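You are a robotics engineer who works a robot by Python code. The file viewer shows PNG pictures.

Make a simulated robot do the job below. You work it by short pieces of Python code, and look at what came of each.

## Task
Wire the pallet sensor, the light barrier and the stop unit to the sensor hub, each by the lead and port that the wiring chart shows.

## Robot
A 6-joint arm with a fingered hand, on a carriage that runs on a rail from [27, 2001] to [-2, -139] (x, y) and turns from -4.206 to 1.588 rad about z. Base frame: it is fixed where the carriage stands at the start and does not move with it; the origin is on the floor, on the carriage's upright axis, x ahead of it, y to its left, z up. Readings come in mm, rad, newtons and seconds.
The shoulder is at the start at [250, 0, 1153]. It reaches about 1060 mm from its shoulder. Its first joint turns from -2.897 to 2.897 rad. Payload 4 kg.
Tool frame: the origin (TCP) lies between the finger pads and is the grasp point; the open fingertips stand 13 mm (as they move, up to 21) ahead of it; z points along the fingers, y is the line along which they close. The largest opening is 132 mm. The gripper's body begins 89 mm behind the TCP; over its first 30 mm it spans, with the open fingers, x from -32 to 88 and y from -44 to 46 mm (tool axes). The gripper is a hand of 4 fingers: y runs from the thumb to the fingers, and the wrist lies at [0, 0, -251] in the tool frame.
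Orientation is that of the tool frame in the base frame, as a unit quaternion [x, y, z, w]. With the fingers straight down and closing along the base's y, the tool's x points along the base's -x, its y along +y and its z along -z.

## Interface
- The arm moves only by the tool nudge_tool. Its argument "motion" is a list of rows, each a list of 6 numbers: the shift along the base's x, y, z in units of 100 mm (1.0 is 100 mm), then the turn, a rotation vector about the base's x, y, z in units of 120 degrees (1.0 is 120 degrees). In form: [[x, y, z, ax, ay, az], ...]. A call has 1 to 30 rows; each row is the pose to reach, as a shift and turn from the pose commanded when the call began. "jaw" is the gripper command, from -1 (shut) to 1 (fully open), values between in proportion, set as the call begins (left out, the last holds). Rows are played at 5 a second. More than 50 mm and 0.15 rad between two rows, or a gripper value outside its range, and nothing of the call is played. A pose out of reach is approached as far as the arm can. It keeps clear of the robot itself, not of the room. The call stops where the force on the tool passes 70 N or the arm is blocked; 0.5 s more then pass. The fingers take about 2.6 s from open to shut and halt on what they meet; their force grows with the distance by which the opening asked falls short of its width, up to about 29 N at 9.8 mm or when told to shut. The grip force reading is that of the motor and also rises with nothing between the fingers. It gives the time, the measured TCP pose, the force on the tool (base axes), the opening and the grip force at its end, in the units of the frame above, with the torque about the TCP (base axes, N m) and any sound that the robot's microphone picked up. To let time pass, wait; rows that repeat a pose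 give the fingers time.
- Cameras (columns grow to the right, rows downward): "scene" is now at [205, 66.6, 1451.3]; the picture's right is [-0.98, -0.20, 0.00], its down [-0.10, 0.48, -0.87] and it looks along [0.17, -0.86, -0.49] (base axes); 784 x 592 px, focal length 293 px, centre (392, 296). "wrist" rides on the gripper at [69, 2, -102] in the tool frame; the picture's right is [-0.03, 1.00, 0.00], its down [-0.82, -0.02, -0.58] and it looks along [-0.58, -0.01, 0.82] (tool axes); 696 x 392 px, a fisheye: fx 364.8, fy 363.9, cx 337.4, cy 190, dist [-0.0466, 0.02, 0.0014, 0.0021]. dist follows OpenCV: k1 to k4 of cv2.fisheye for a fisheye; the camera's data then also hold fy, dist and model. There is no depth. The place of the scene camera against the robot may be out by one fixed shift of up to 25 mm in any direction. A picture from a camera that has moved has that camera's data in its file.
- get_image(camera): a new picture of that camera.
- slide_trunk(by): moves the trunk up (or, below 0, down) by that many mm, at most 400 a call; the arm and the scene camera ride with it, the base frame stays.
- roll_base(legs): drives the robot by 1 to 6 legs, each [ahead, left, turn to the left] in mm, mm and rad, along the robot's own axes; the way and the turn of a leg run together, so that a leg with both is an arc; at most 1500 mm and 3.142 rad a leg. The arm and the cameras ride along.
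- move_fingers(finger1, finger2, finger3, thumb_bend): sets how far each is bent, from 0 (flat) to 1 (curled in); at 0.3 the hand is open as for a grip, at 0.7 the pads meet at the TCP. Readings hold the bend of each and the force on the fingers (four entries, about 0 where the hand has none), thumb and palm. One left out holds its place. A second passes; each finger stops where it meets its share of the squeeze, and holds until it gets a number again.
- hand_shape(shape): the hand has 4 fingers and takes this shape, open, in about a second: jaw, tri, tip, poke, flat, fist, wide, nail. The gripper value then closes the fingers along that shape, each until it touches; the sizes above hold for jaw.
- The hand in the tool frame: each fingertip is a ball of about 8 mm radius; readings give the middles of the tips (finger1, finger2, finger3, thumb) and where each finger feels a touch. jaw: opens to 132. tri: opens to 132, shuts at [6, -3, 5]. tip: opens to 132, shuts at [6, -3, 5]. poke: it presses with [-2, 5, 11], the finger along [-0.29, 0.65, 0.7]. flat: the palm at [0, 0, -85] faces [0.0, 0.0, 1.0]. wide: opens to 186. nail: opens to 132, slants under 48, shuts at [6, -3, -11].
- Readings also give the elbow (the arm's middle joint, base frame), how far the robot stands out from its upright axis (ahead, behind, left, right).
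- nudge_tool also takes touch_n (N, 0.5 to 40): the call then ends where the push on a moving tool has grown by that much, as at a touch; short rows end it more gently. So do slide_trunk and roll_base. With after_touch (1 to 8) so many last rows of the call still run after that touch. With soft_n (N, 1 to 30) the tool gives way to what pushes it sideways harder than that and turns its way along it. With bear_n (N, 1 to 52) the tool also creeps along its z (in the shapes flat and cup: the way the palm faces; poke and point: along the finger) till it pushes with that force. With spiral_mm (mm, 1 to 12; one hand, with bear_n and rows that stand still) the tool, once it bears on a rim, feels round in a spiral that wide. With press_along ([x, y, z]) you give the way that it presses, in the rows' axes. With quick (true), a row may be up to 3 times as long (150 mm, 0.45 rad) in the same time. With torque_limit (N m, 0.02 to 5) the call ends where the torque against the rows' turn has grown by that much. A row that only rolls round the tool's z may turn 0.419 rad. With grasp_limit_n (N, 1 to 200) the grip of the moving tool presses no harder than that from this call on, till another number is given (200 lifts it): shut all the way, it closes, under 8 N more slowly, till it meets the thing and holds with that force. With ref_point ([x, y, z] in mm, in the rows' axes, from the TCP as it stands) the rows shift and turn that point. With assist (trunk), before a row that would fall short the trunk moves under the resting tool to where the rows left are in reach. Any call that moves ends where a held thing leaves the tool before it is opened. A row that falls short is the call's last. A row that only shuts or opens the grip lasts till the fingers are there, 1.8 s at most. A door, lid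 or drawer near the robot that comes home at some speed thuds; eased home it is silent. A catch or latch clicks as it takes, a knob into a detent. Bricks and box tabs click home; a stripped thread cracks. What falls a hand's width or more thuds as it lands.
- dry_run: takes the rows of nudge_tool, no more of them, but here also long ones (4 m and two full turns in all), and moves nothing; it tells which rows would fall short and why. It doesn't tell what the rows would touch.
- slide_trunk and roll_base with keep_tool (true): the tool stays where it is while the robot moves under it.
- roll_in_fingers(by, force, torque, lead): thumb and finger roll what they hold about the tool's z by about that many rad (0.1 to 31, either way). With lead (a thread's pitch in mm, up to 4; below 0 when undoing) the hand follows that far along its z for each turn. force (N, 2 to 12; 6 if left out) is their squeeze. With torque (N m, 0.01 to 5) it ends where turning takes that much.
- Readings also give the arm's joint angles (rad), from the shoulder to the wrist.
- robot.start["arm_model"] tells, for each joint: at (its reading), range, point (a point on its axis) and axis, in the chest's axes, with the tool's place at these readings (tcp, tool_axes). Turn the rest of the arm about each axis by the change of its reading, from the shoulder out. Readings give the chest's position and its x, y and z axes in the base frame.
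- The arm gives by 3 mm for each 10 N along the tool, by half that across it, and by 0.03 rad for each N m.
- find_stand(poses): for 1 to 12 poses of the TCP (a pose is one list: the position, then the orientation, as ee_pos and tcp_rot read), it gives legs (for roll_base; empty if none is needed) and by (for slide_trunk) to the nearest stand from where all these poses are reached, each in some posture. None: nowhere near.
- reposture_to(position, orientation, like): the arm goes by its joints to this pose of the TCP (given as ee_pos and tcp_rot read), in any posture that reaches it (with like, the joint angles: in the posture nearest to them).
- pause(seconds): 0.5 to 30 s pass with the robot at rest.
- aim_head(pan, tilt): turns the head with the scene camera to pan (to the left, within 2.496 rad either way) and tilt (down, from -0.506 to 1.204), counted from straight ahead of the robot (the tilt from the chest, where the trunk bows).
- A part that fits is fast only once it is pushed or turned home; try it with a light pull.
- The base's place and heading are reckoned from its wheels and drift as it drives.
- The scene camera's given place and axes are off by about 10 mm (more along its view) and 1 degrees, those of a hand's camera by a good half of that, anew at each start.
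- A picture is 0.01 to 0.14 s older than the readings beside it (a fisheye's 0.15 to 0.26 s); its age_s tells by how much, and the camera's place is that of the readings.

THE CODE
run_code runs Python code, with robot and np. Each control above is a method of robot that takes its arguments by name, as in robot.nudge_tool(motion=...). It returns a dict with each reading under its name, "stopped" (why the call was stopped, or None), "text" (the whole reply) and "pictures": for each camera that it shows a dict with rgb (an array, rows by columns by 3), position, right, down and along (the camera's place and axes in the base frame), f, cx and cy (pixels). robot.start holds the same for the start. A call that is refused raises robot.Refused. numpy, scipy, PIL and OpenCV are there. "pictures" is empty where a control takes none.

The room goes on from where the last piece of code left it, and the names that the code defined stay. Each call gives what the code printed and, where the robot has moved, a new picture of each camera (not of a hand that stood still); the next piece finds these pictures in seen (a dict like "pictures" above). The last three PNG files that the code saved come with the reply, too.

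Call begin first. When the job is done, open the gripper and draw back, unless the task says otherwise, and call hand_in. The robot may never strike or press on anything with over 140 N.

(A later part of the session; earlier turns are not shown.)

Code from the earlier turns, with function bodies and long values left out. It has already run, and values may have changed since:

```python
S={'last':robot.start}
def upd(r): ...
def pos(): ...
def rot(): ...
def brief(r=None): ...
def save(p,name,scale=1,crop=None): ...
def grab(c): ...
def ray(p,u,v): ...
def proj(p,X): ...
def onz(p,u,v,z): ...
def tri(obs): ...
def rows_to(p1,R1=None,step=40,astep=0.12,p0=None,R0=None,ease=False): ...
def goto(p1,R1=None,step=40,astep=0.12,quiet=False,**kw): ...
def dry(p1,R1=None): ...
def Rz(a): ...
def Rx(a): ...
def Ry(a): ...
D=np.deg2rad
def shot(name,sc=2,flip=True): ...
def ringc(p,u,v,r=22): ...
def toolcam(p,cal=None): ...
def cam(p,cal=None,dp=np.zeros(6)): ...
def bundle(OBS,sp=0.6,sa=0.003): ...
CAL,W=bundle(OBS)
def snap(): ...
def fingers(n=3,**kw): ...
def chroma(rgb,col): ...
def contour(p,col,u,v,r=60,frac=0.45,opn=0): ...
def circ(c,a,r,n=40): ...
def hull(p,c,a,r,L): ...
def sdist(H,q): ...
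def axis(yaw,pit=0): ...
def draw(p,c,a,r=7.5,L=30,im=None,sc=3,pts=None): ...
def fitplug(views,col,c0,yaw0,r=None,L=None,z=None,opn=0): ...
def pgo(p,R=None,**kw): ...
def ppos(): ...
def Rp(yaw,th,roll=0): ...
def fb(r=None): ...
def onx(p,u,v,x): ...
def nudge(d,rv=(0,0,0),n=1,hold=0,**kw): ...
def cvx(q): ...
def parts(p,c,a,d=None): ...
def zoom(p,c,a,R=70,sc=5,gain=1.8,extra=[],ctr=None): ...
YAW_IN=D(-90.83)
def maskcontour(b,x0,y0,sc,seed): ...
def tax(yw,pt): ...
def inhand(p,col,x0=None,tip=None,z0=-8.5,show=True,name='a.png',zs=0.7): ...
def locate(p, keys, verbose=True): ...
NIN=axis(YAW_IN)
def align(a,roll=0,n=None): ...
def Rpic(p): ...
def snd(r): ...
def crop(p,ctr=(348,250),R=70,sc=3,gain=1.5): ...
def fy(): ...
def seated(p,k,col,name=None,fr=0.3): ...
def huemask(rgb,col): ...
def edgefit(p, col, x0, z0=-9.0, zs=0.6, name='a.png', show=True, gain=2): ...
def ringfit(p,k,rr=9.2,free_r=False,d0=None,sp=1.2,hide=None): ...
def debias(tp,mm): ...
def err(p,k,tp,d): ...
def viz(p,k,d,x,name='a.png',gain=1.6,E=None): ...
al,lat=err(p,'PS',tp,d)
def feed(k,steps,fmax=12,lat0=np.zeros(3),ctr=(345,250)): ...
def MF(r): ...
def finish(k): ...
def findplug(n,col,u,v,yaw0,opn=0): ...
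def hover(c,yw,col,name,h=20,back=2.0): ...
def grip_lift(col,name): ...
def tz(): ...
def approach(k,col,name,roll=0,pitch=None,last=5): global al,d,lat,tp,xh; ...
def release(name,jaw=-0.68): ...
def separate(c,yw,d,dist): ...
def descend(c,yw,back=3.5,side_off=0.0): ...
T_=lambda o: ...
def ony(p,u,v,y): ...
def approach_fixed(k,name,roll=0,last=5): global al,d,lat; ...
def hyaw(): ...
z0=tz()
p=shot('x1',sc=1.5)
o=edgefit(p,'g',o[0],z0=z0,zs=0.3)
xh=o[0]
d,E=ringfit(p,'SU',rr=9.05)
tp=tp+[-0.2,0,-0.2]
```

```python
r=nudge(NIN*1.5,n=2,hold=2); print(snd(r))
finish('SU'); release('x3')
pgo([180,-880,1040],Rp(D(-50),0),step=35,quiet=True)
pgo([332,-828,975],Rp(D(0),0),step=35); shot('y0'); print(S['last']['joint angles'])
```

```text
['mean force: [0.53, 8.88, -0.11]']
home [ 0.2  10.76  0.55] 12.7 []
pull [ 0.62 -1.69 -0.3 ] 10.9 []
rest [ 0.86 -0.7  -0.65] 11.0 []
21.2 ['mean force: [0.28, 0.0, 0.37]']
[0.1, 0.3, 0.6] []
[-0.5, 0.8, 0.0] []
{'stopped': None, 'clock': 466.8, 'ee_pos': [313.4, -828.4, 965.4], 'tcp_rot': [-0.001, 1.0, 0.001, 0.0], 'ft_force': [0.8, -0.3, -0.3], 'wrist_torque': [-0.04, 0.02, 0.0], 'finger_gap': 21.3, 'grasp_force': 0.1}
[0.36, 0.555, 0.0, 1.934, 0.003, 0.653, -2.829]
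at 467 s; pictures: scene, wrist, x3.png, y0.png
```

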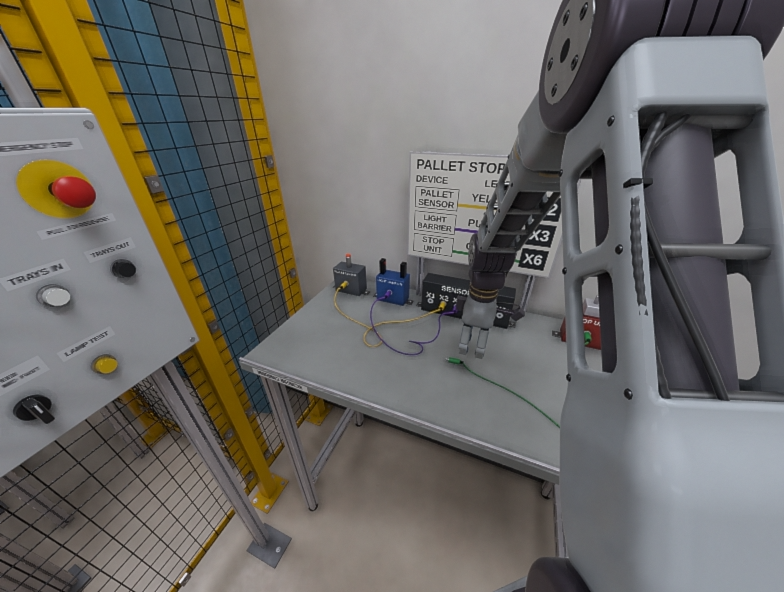

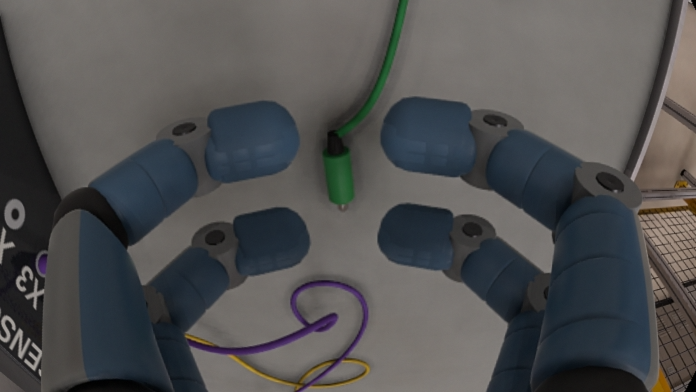

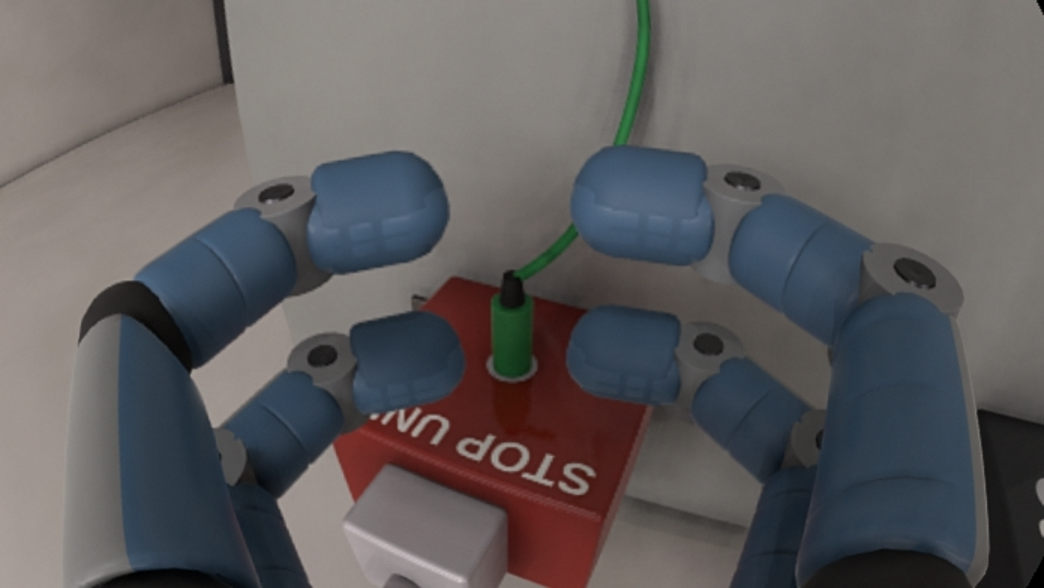

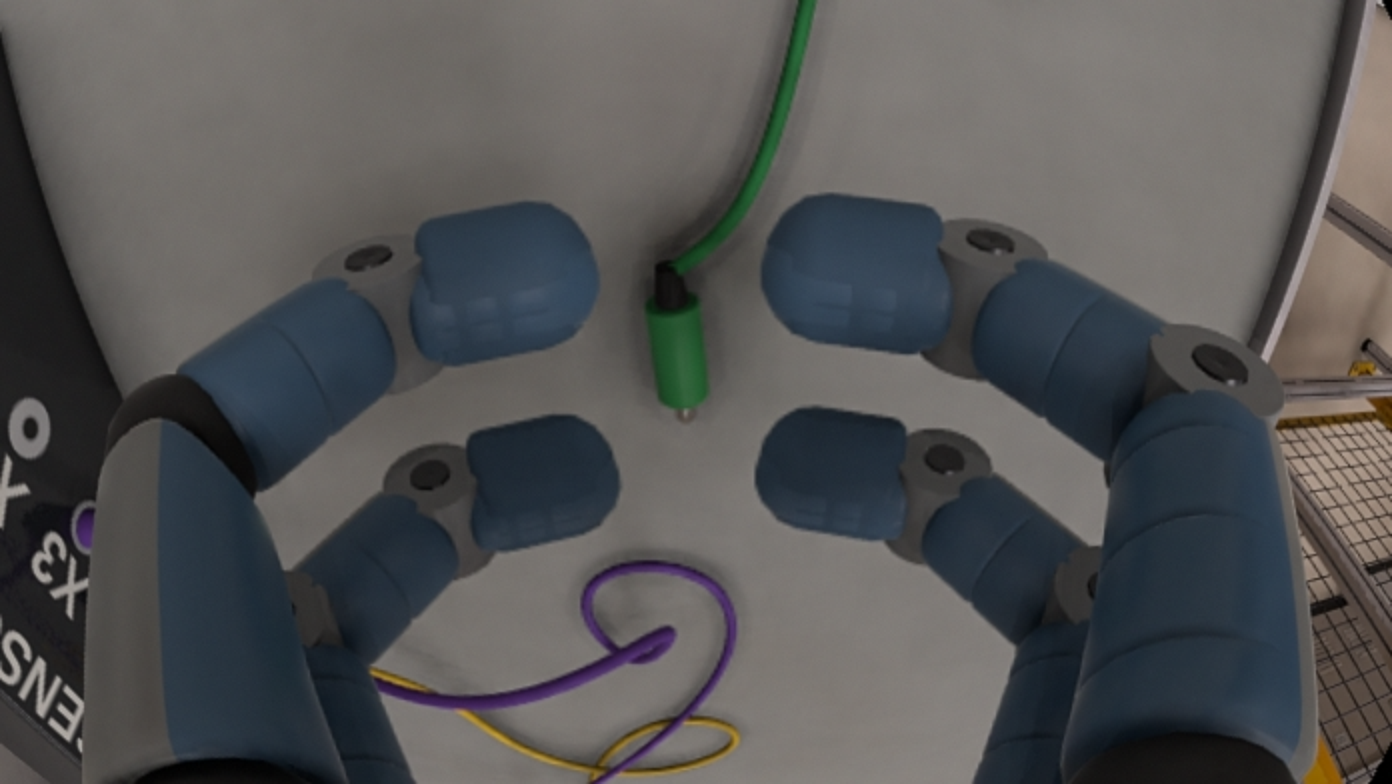

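```python
c,yw=findplug('y0','g',339,176,D(5),opn=10)
c,yw,d=hover(c,yw,'g','y1',back=2)
separate(c,yw,d,20)
p=shot('y2'); print(S['last']['joint angles'])
c,yw=findplug('y2','g',352,205,yw-D(5),opn=10); print(np.rad2deg(hyaw()))
```

```text
g [ 352.5 -828.9  908.3] yaw 4.7 r 6.6 L 28 med 0.26
g [ 355.  -828.9  908.3] yaw 3.8 r 6.6 L 28 med 0.46
offset [  1.06    0.506 -20.247]
{'ee_pos': [333.9, -830.8, 907.4], 'ft_force': [0.0, 0.0, -0.3], 'wrist_torque': [0.01, 0.02, -0.02], 'grasp_force': 0.1, 'bend': [0.7, 0.69, 0.69, 0.53], 'finger forces': [0.1, 0.0, 0.1, 0.1, 0.0, 0.0], 'fingertips': [[19.2, 18.0, -10.9], [-18.2, 18.7, -11.2], [-17.6, -19.1, -10.8], [18.2, -18.9, -11.0]], 'touch': None} []
[ 352.223 -829.309  917.746]
{'ee_pos': [334.6, -850.3, 904.0], 'ft_force': [-0.1, 0.4, 0.1], 'wrist_torque': [0.02, 0.02, 0.0], 'grasp_force': 0.1, 'bend': [0.7, 0.69, 0.69, 0.53], 'finger forces': [0.1, 0.0, 0.0, 0.0, 0.0, 0.0], 'fingertips': [[19.2, 18.0, -10.9], [-18.2, 18.7, -11.2], [-17.6, -19.1, -10.8], [18.2, -18.9, -11.0]], 'touch': None} []
[0.318, 0.682, 0.0, 1.854, -0.058, 0.616, -2.819]
g [ 353.6 -841.9  908.3] yaw -3.7 r 6.6 L 28 med 0.62
4.58728628510792
at 475 s; pictures: scene, wrist, y1.png, y2.png
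```

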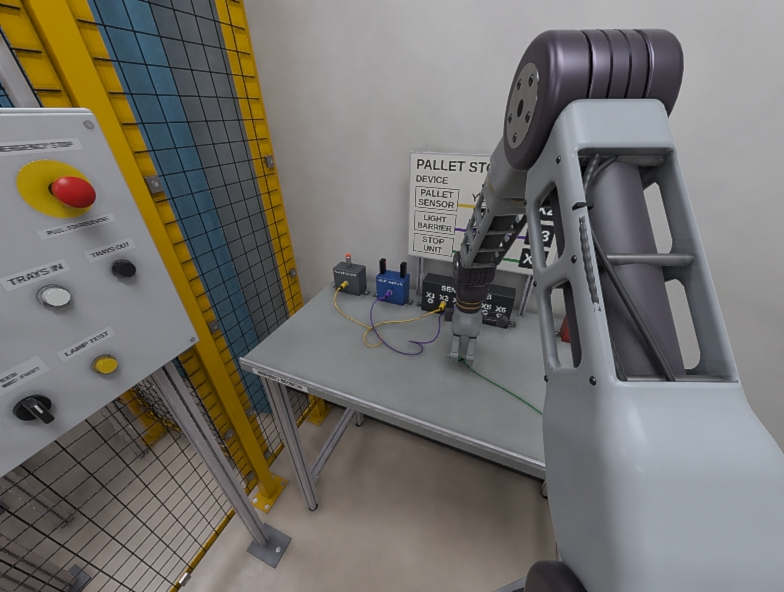

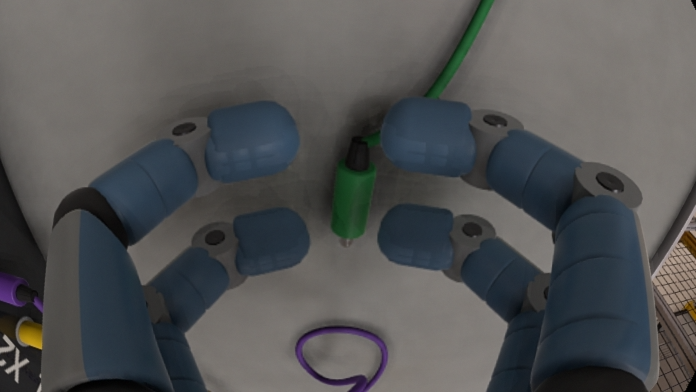

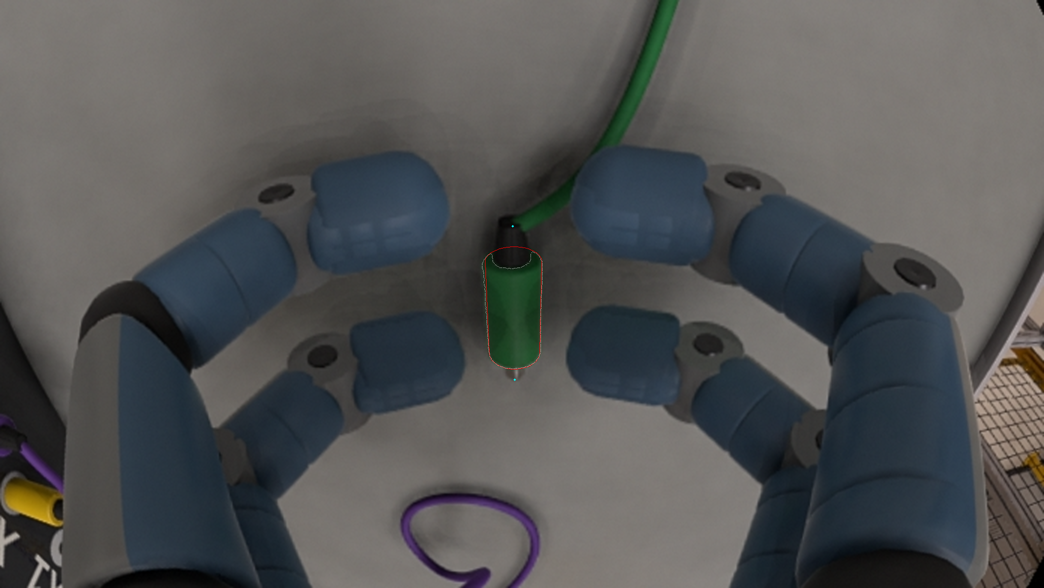

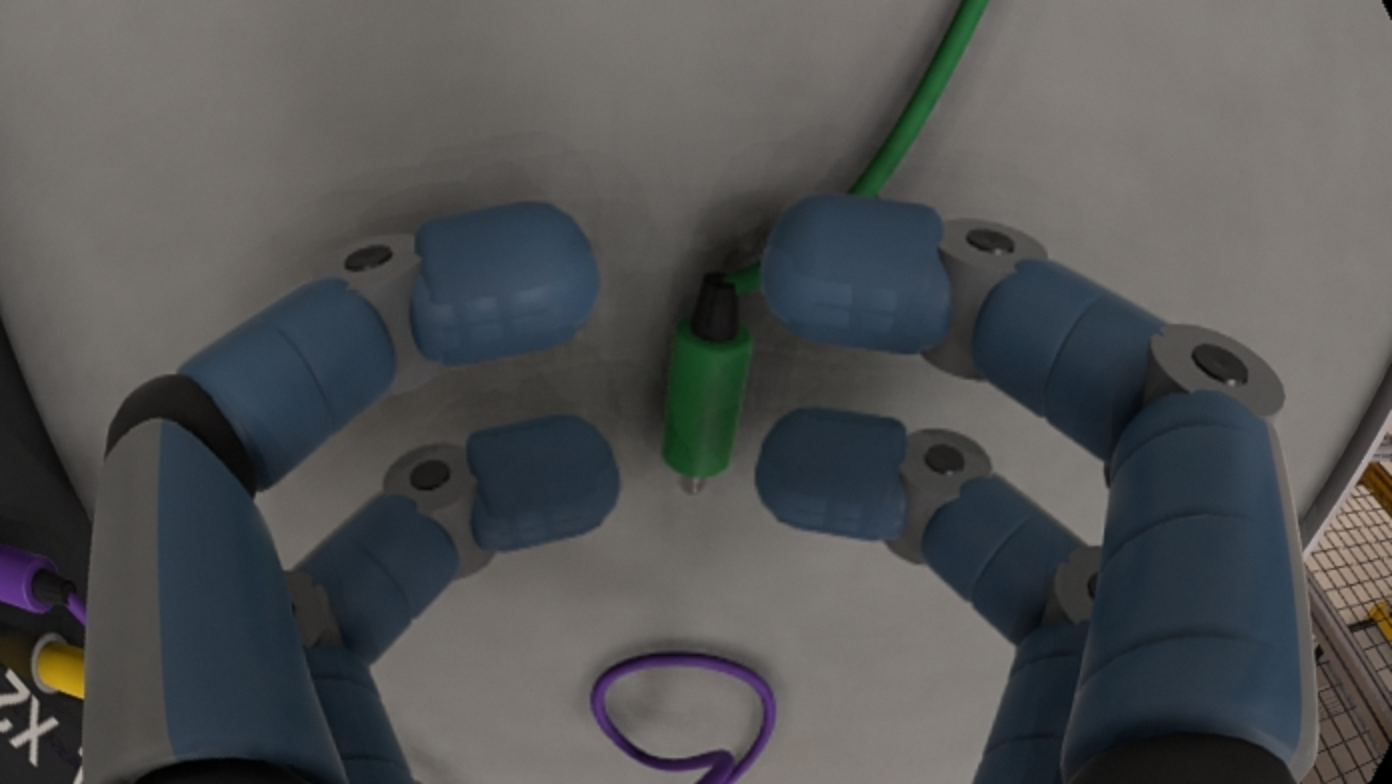

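```python
r=descend(c,yw,back=3.5,side_off=2); p=shot('y3',sc=1.5)
if pos()[2]<901.5: o=grip_lift('g','y4')
```

```text
offset [ -3.507   2.471 -20.845]
{'ee_pos': [331.1, -845.2, 898.4], 'ft_force': [-0.6, 0.2, 1.7], 'wrist_torque': [0.02, 0.02, 0.0], 'grasp_force': 0.1, 'bend': [0.69, 0.69, 0.69, 0.53], 'finger forces': [0.1, 0.3, 0.2, 0.1, 0.1, 0.0], 'fingertips': [[18.1, 18.5, -11.0], [-18.8, 18.2, -10.6], [-17.6, -19.1, -10.8], [18.2, -18.9, -11.0]], 'touch': None} ["stopped in row 10: the force on the tool changed by as much as was asked; the commanded pose now lies on the row's line, as far along as the tool got"]
[ 349.406 -843.746  908.782]
{'ee_pos': [331.5, -844.0, 897.4], 'ft_force': [0.6, 1.2, 2.3], 'wrist_torque': [0.02, 0.04, 0.03], 'grasp_force': 5.8, 'bend': [0.75, 0.73, 0.72, 0.84], 'finger forces': [0.0, 4.7, 5.3, 0.0, 0.0, 0.0], 'fingertips': [[17.7, 5.1, -9.7], [-18.2, 11.6, -11.1], [-18.5, -12.6, -11.2], [18.2, -5.6, -10.4]], 'touch': [None, [-19.2, 6.6, -11.0], [-17.9, -7.5, -10.6], None]} []
{'ee_pos': [331.2, -845.6, 911.9], 'ft_force': [-0.5, 0.3, 0.4], 'wrist_torque': [0.0, 0.02, -0.02], 'grasp_force': 5.5, 'bend': [0.75, 0.73, 0.72, 0.84], 'finger forces': [0.0, 4.8, 4.9, 0.0, 0.1, 0.1], 'fingertips': [[17.7, 5.1, -9.7], [-18.2, 11.6, -11.1], [-18.5, -12.6, -11.2], [18.2, -5.6, -10.4]], 'touch': [None, [-18.1, 7.5, -10.7], [-17.9, -7.2, -10.3], None]} []
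{'ee_pos': [331.2, -845.7, 911.9], 'ft_force': [-0.8, -0.8, -0.2], 'wrist_torque': [-0.03, 0.02, 0.01], 'grasp_force': 19.3, 'bend': [0.76, 0.73, 0.73, 0.84], 'finger forces': [0.1, 16.1, 16.0, 0.0, 0.0, 0.0], 'fingertips': [[17.6, 4.0, -9.9], [-18.1, 12.2, -12.5], [-17.4, -12.1, -11.8], [18.8, -5.0, -9.9]], 'touch': [None, [-17.6, 7.8, -12.6], [-18.2, -6.6, -12.0], None]} []
plug c [-24.53   0.25  -9.25] yaw 0.1 pitch -4.8 tip [-48.15   0.29 -11.23] n 120 74 rms 0.46
at 486 s; pictures: scene, wrist, y3.png, y4.png, a.png
```

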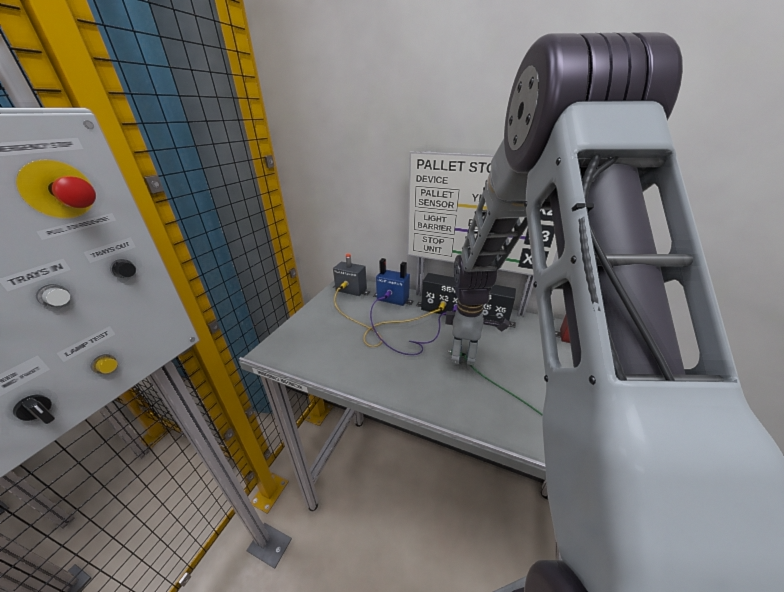

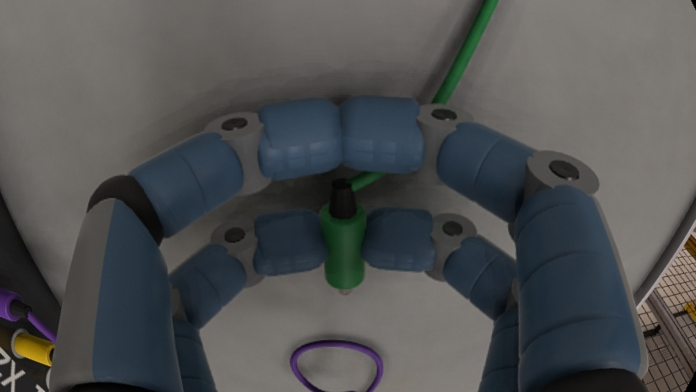

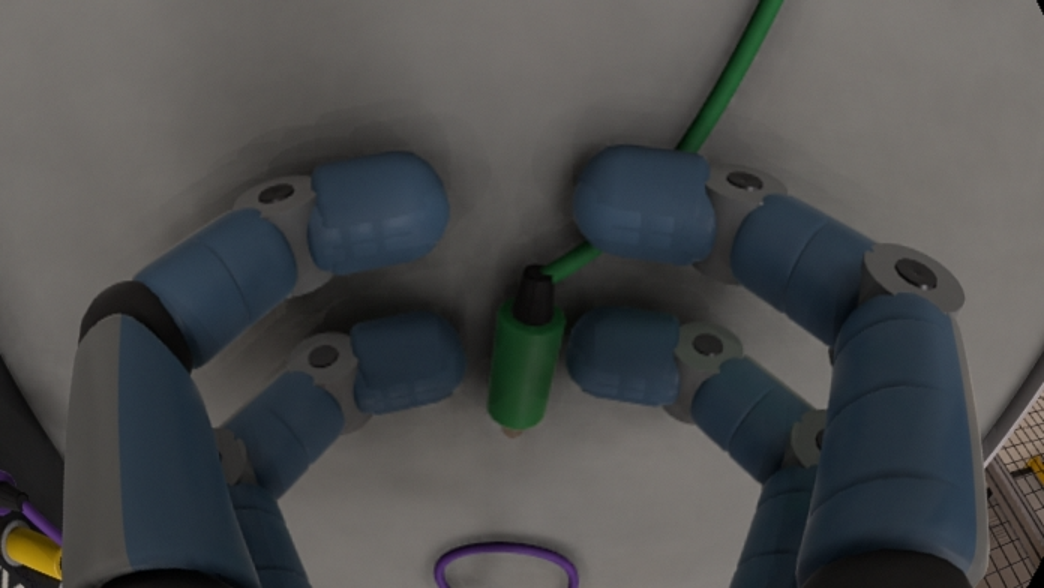

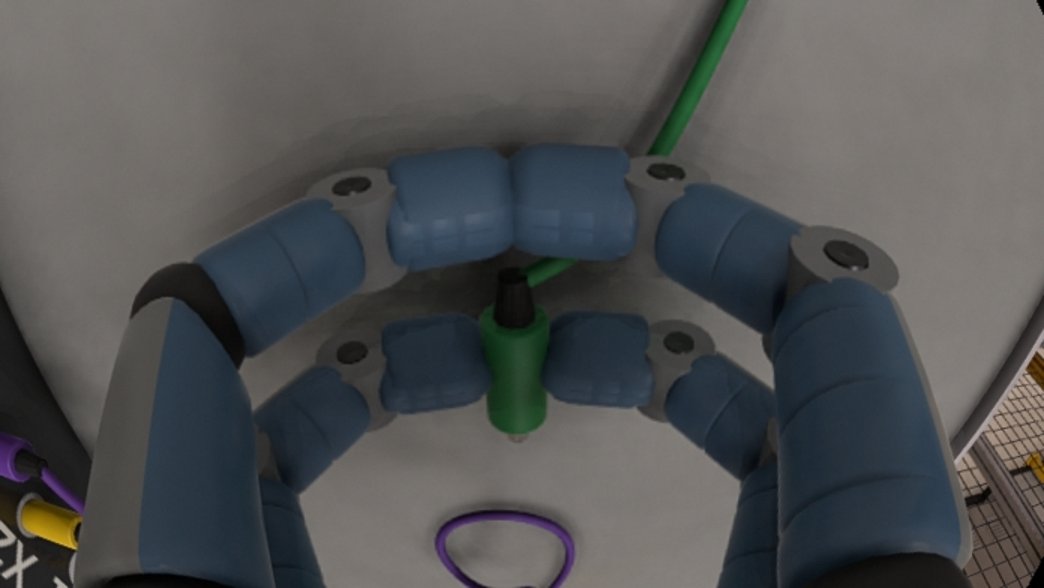

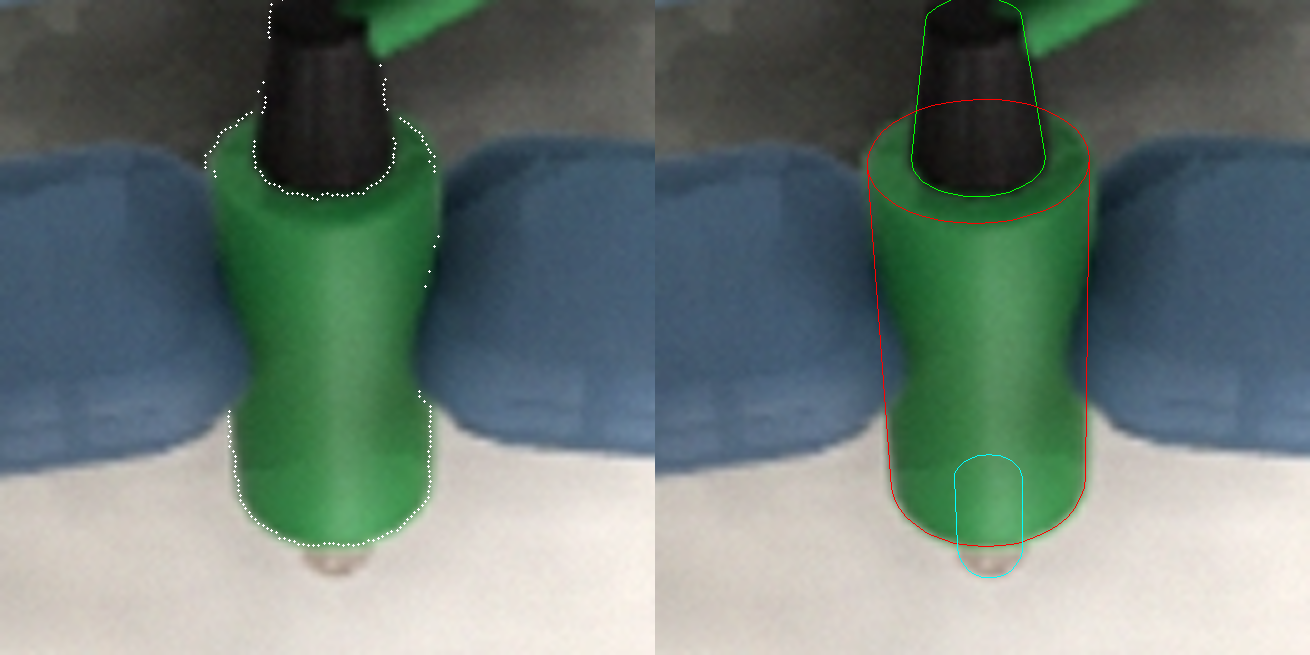

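```python
pgo([340,-850,965],Rp(D(0),0),step=15,quiet=True)
pgo([262,-952,957],Rp(YAW_IN,0),step=15,astep=0.08); fb()
z0=tz(); print('touch z',z0)
p=shot('z1',sc=1.5)
o=edgefit(p,'g',o[0],z0=z0,zs=0.3,show=False); xh=o[0]; tp=o[3]
d,E=ringfit(p,'X6',rr=9.05); print(err(p,'X6',tp,d))
if len(E)>50 and np.linalg.norm(d)<3: approach('X6','g','z2')
```

```text
{'stopped': None, 'clock': 492.1, 'ee_pos': [261.5, -934.2, 945.7], 'tcp_rot': [0.711, 0.703, 0.0, 0.0], 'ft_force': [0.3, 0.2, 0.2], 'wrist_torque': [0.02, 0.02, 0.0], 'finger_gap': 0.0, 'grasp_force': 20.3}
{'ee_pos': [261.5, -934.2, 945.7], 'ft_force': [0.3, 0.2, 0.2], 'wrist_torque': [0.02, 0.02, 0.0], 'grasp_force': 20.3, 'bend': [0.76, 0.73, 0.73, 0.84], 'finger forces': [0.0, 16.2, 16.1, 0.0, 0.1, 0.0], 'fingertips': [[17.6, 4.0, -9.9], [-18.1, 12.2, -12.5], [-17.4, -12.1, -11.8], [18.8, -5.0, -9.9]], 'touch': [None, [-18.3, 7.5, -12.3], [-17.8, -6.9, -12.2], None]} []
touch z -11.783333333333333
plug c [-21.95   0.35 -12.03] yaw -0.1 pitch -3.7 tip [-45.61   0.31 -13.54] n 113 101 rms 0.51
X6 ring shift [ 0.03 -0.53  0.28] r 9.04 n 90
(np.float64(-42.91587447282402), array([-0.068,  0.001, 12.193]))
plug c [-21.93   0.32 -12.05] yaw -0.1 pitch -3.7 tip [-45.58   0.27 -13.57] n 112 100 rms 0.52
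X6 ring shift [ 0.65 -0.37  0.54] r 9.05 n 90
along -17.4 lat [ 0.36  -0.005  0.781] axis [-0.017 -0.999  0.039]
plug c [-21.78   0.31 -12.  ] yaw -0.1 pitch -2.9 tip [-45.45   0.25 -13.18] n 108 99 rms 0.5
X6 ring shift [ 0.22 -0.5   0.07] r 9.04 n 75
along -6.0 lat [-0.26   0.004 -0.521] axis [-0.015 -1.     0.025]
[0.1, -0.5, 0.3]
at 498 s; pictures: scene, wrist, z20.png, z21.png, a.png
```

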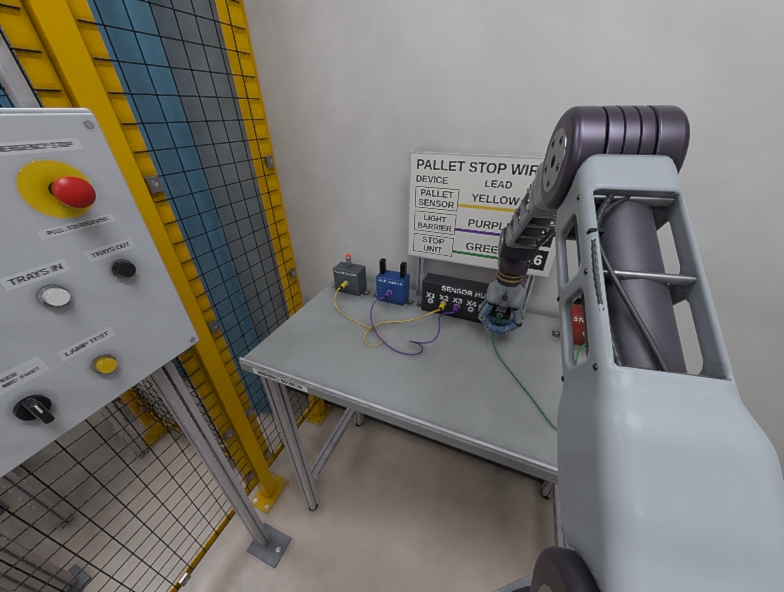

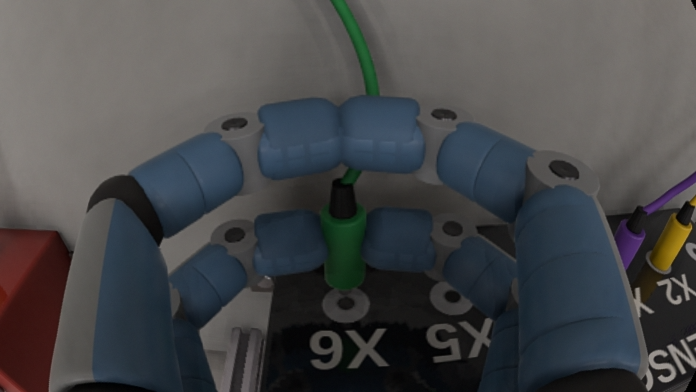

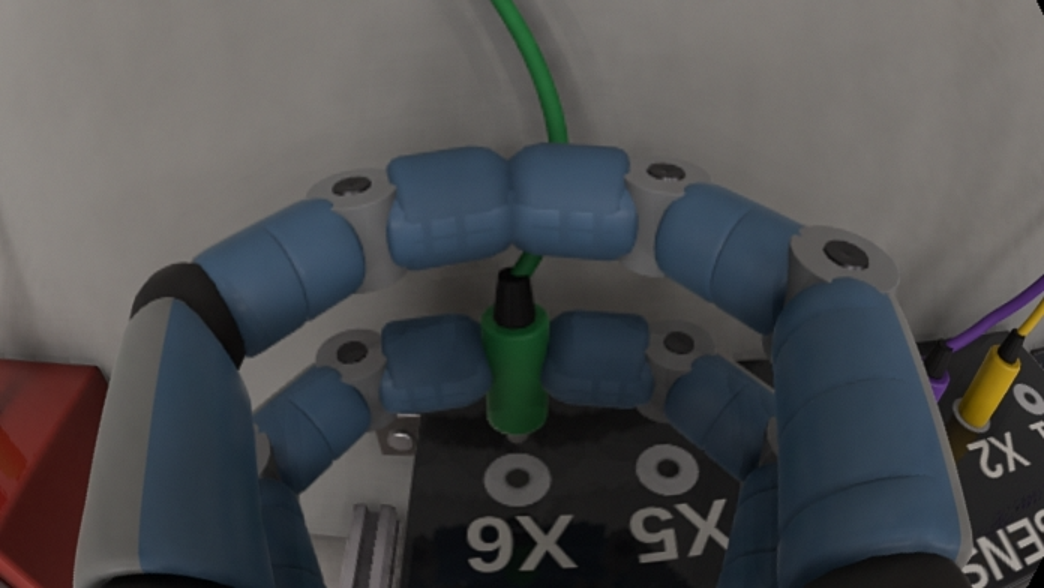

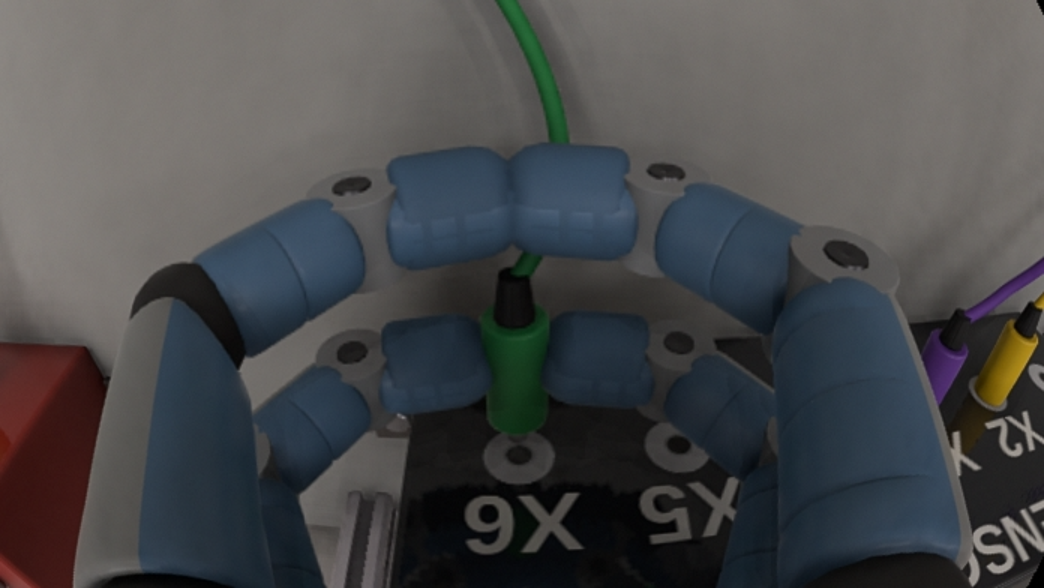

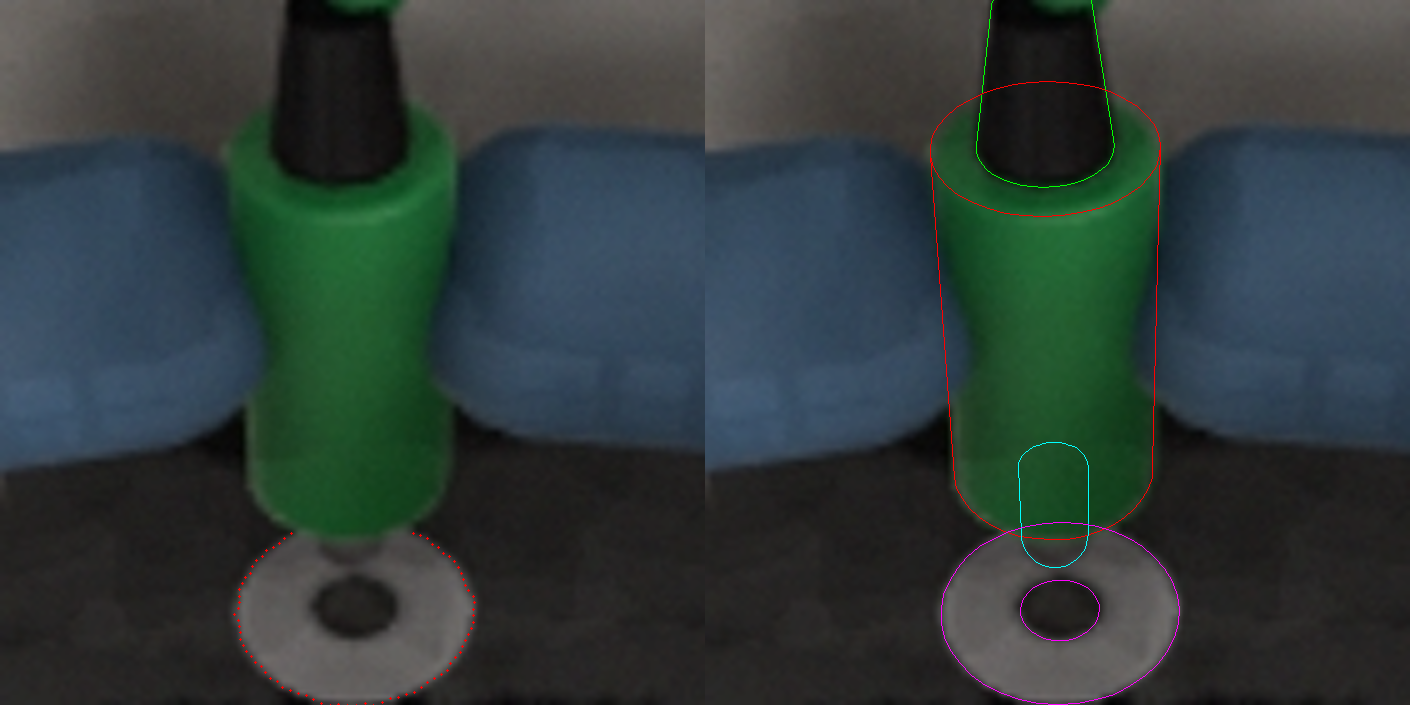

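```python
r=feed('X6',(6,3,3,3,3,3,3),lat0=-lat*0.8,fmax=14); fb()
if any('snap' in l for l in snd(r)):
    if MF(r)[1]<11: r=nudge(NIN*1.5,n=2,hold=2); print(snd(r))
    finish('X6'); release('z3')
```

```text
0.7 ['mean force: [-0.45, 0.48, -0.07]']
3.4 ['mean force: [-0.78, 1.35, 0.14]']
4.7 ['mean force: [0.17, 4.4, -0.66]']
7.5 ['mean force: [-0.21, 8.33, -0.3]']
9.4 ['mean force: [0.4, 12.02, 0.08]']
12.8 ['mean force: [-1.13, 9.8, 0.22]', 'heard: snap']
{'ee_pos': [262.3, -989.1, 933.6], 'ft_force': [-1.5, 10.0, -0.1], 'wrist_torque': [-0.11, 0.01, -0.05], 'grasp_force': 20.3, 'bend': [0.76, 0.73, 0.73, 0.84], 'finger forces': [0.0, 16.0, 17.1, 0.0, 0.1, 0.0], 'fingertips': [[17.6, 4.0, -9.9], [-18.1, 12.2, -12.5], [-17.4, -12.1, -11.8], [18.8, -5.0, -9.9]], 'touch': [None, [-18.0, 6.2, -12.4], [-17.9, -7.1, -11.5], None]} ['heard: snap']
['mean force: [-0.09, 12.53, 0.27]']
home [ 0.11 15.61  1.32] 13.1 []
pull [ 0.53 -1.24 -2.6 ] 11.7 []
rest [-0.78  1.65  0.17] 12.0 []
21.4 ['mean force: [-0.45, 0.37, 0.0]']
[0.6, 1.3, -0.7] []
[-0.5, 0.4, -1.0] []
at 514 s; pictures: scene, wrist, a.png, z3.png
```

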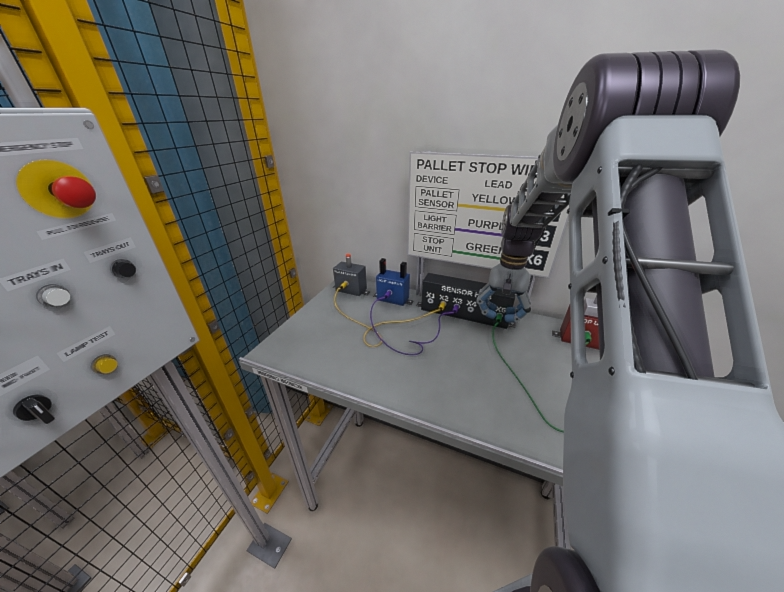

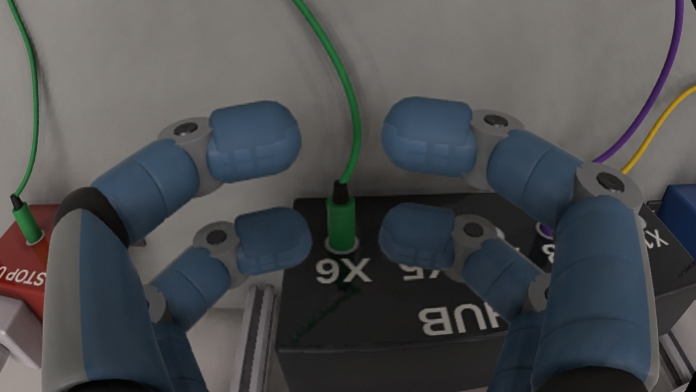

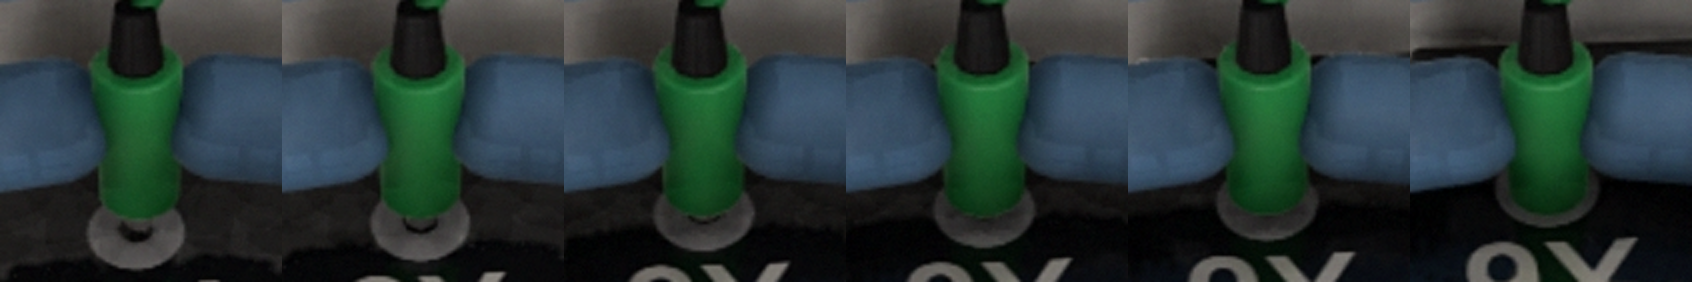

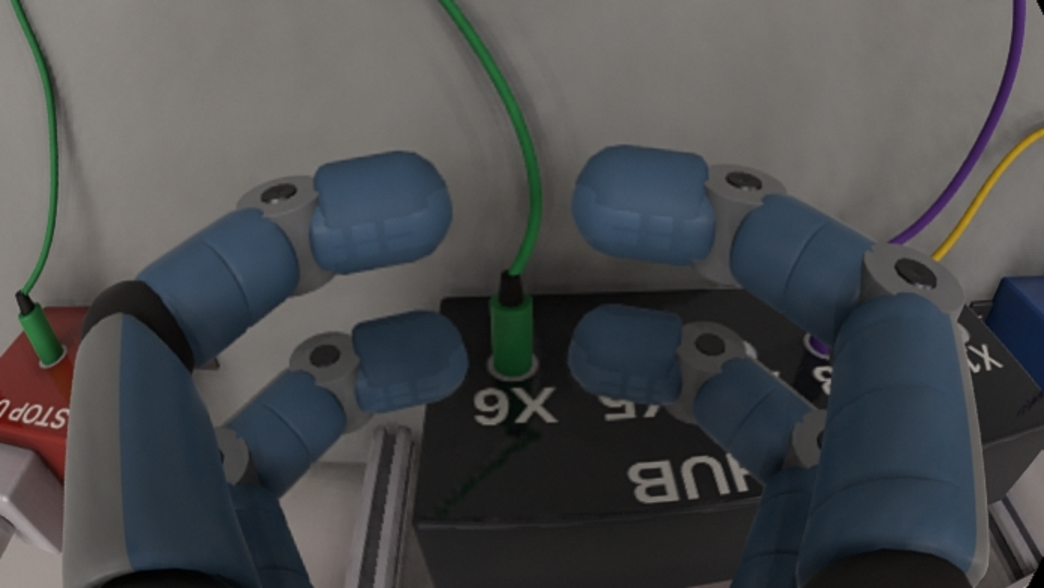

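```python
goto([250,-880,1100],Rp(D(-90),0),step=30,quiet=True)
upd(robot.hand_shape(shape='jaw'))
tiles={}
def check(name,keys):
    p=shot(name,sc=1); C=cam(p)
    for k in keys:
        u,v=proj(C,W[k]-NIN*14); print(k,round(u),round(v))
        tiles[k]=zoom(C,W[k]-NIN*14,NIN,R=40,sc=4,gain=1.6,extra=[proj(C,circ(W[k],NIN,9.05))])
goto([30,-955,1080],Rp(D(-45),0),step=35,quiet=True); check('c1',['SU'])
goto([250,-970,1075],Rp(D(-15),0),step=35,quiet=True); check('c2',['X6'])
goto([395,-970,1075],Rp(D(-10),0),step=35,quiet=True); check('c3',['X3','X2'])
Rc=Rp(D(-15),18); print(dry([575,-965,1085],Rc).splitlines()[0])
goto([575,-965,1085],Rc,step=35,quiet=True); check('c4',['LB','PS'])
t=[tiles[k] for k in ('PS','LB','X2','X3','X6','SU')]
save(np.vstack([np.hstack(t[0:2]),np.hstack(t[2:4]),np.hstack(t[4:6])]),'a.png')
```

```text
SU 292 116
X6 287 92
X3 272 66
X2 287 122
every row is in reach
LB 282 60
PS 343 195
at 526 s; pictures: scene, wrist, c3.png, c4.png, a.png
```

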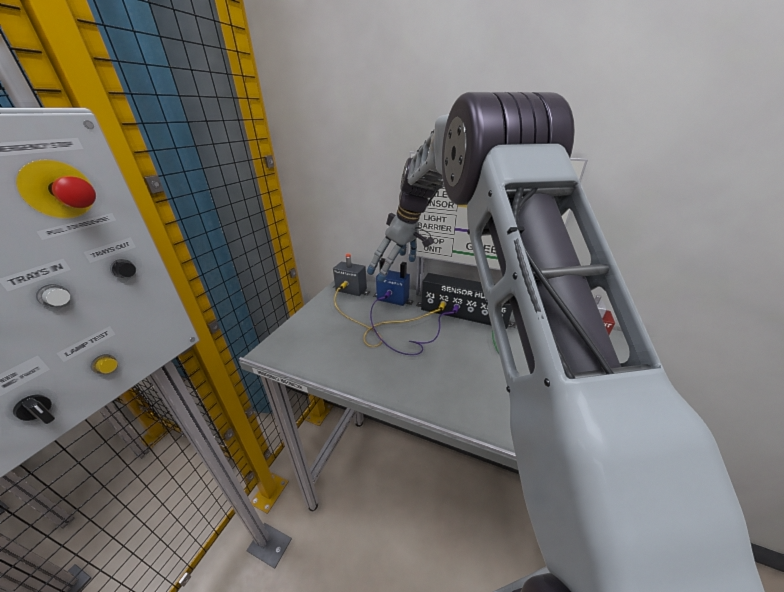

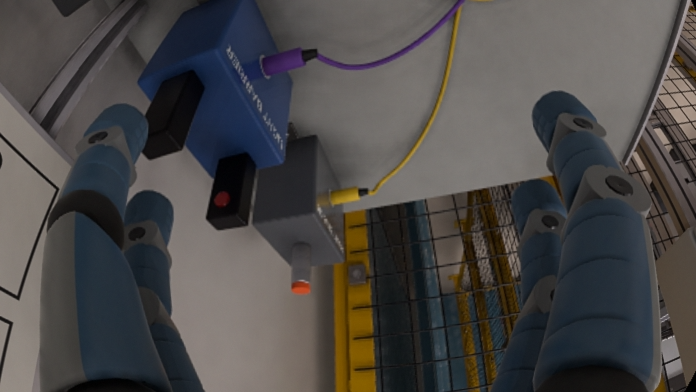

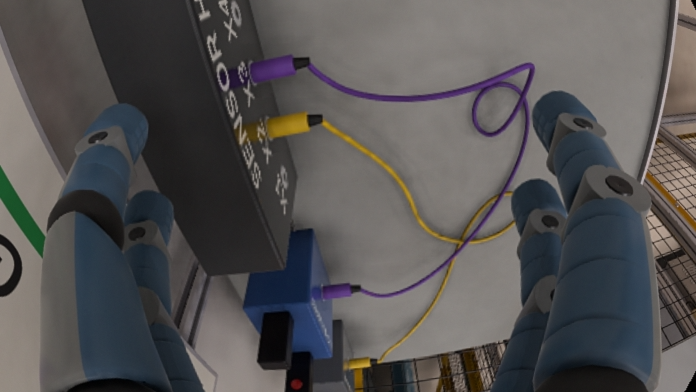

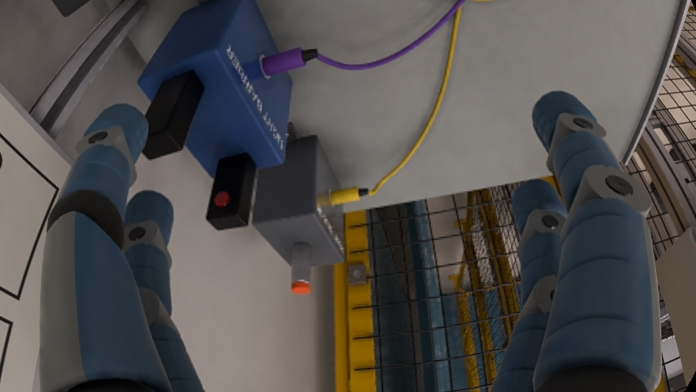

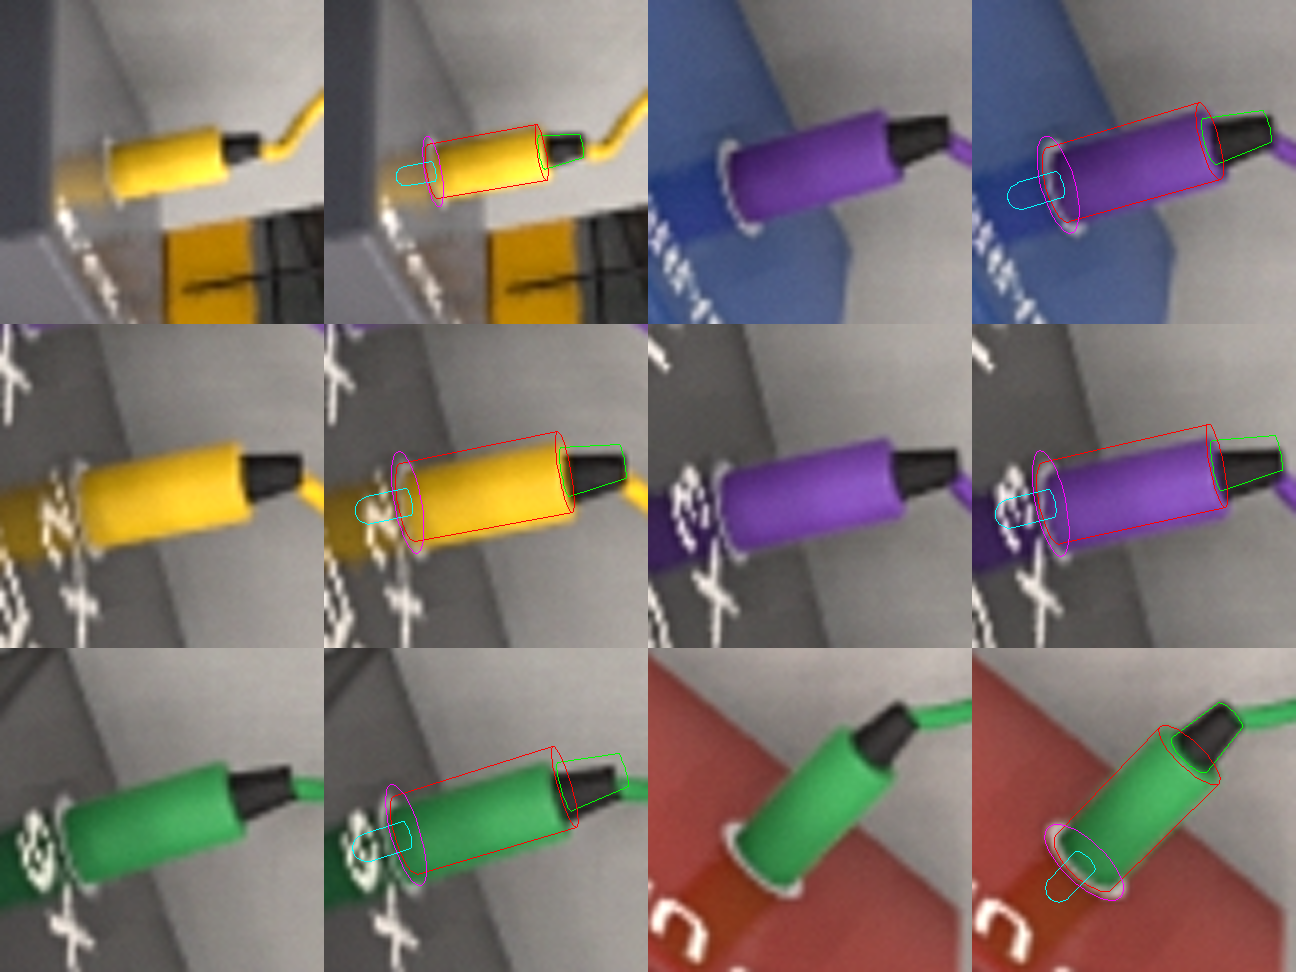

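```python
goto([520,-850,1180],Rp(D(-45),5),step=35,quiet=True)
goto([340,-680,1260],Rp(D(-90),0),step=35)
r=upd(robot.pause(seconds=4)); print(snd(r),r['finger_gap'])
shot('final',sc=2)
save(grab('scene'),'s.png',3,crop=(230,130,660,480))
```

```text
{'stopped': None, 'clock': 529.4, 'ee_pos': [340.0, -678.4, 1261.9], 'tcp_rot': [0.706, 0.708, 0.002, 0.002], 'ft_force': [0.3, -0.3, -0.2], 'wrist_torque': [0.02, 0.0, 0.0], 'finger_gap': 132.0, 'grasp_force': 0.1}
['mean force: [0.01, -0.01, -0.1]'] 132.0
at 534 s; pictures: scene, wrist, final.png, s.png
```

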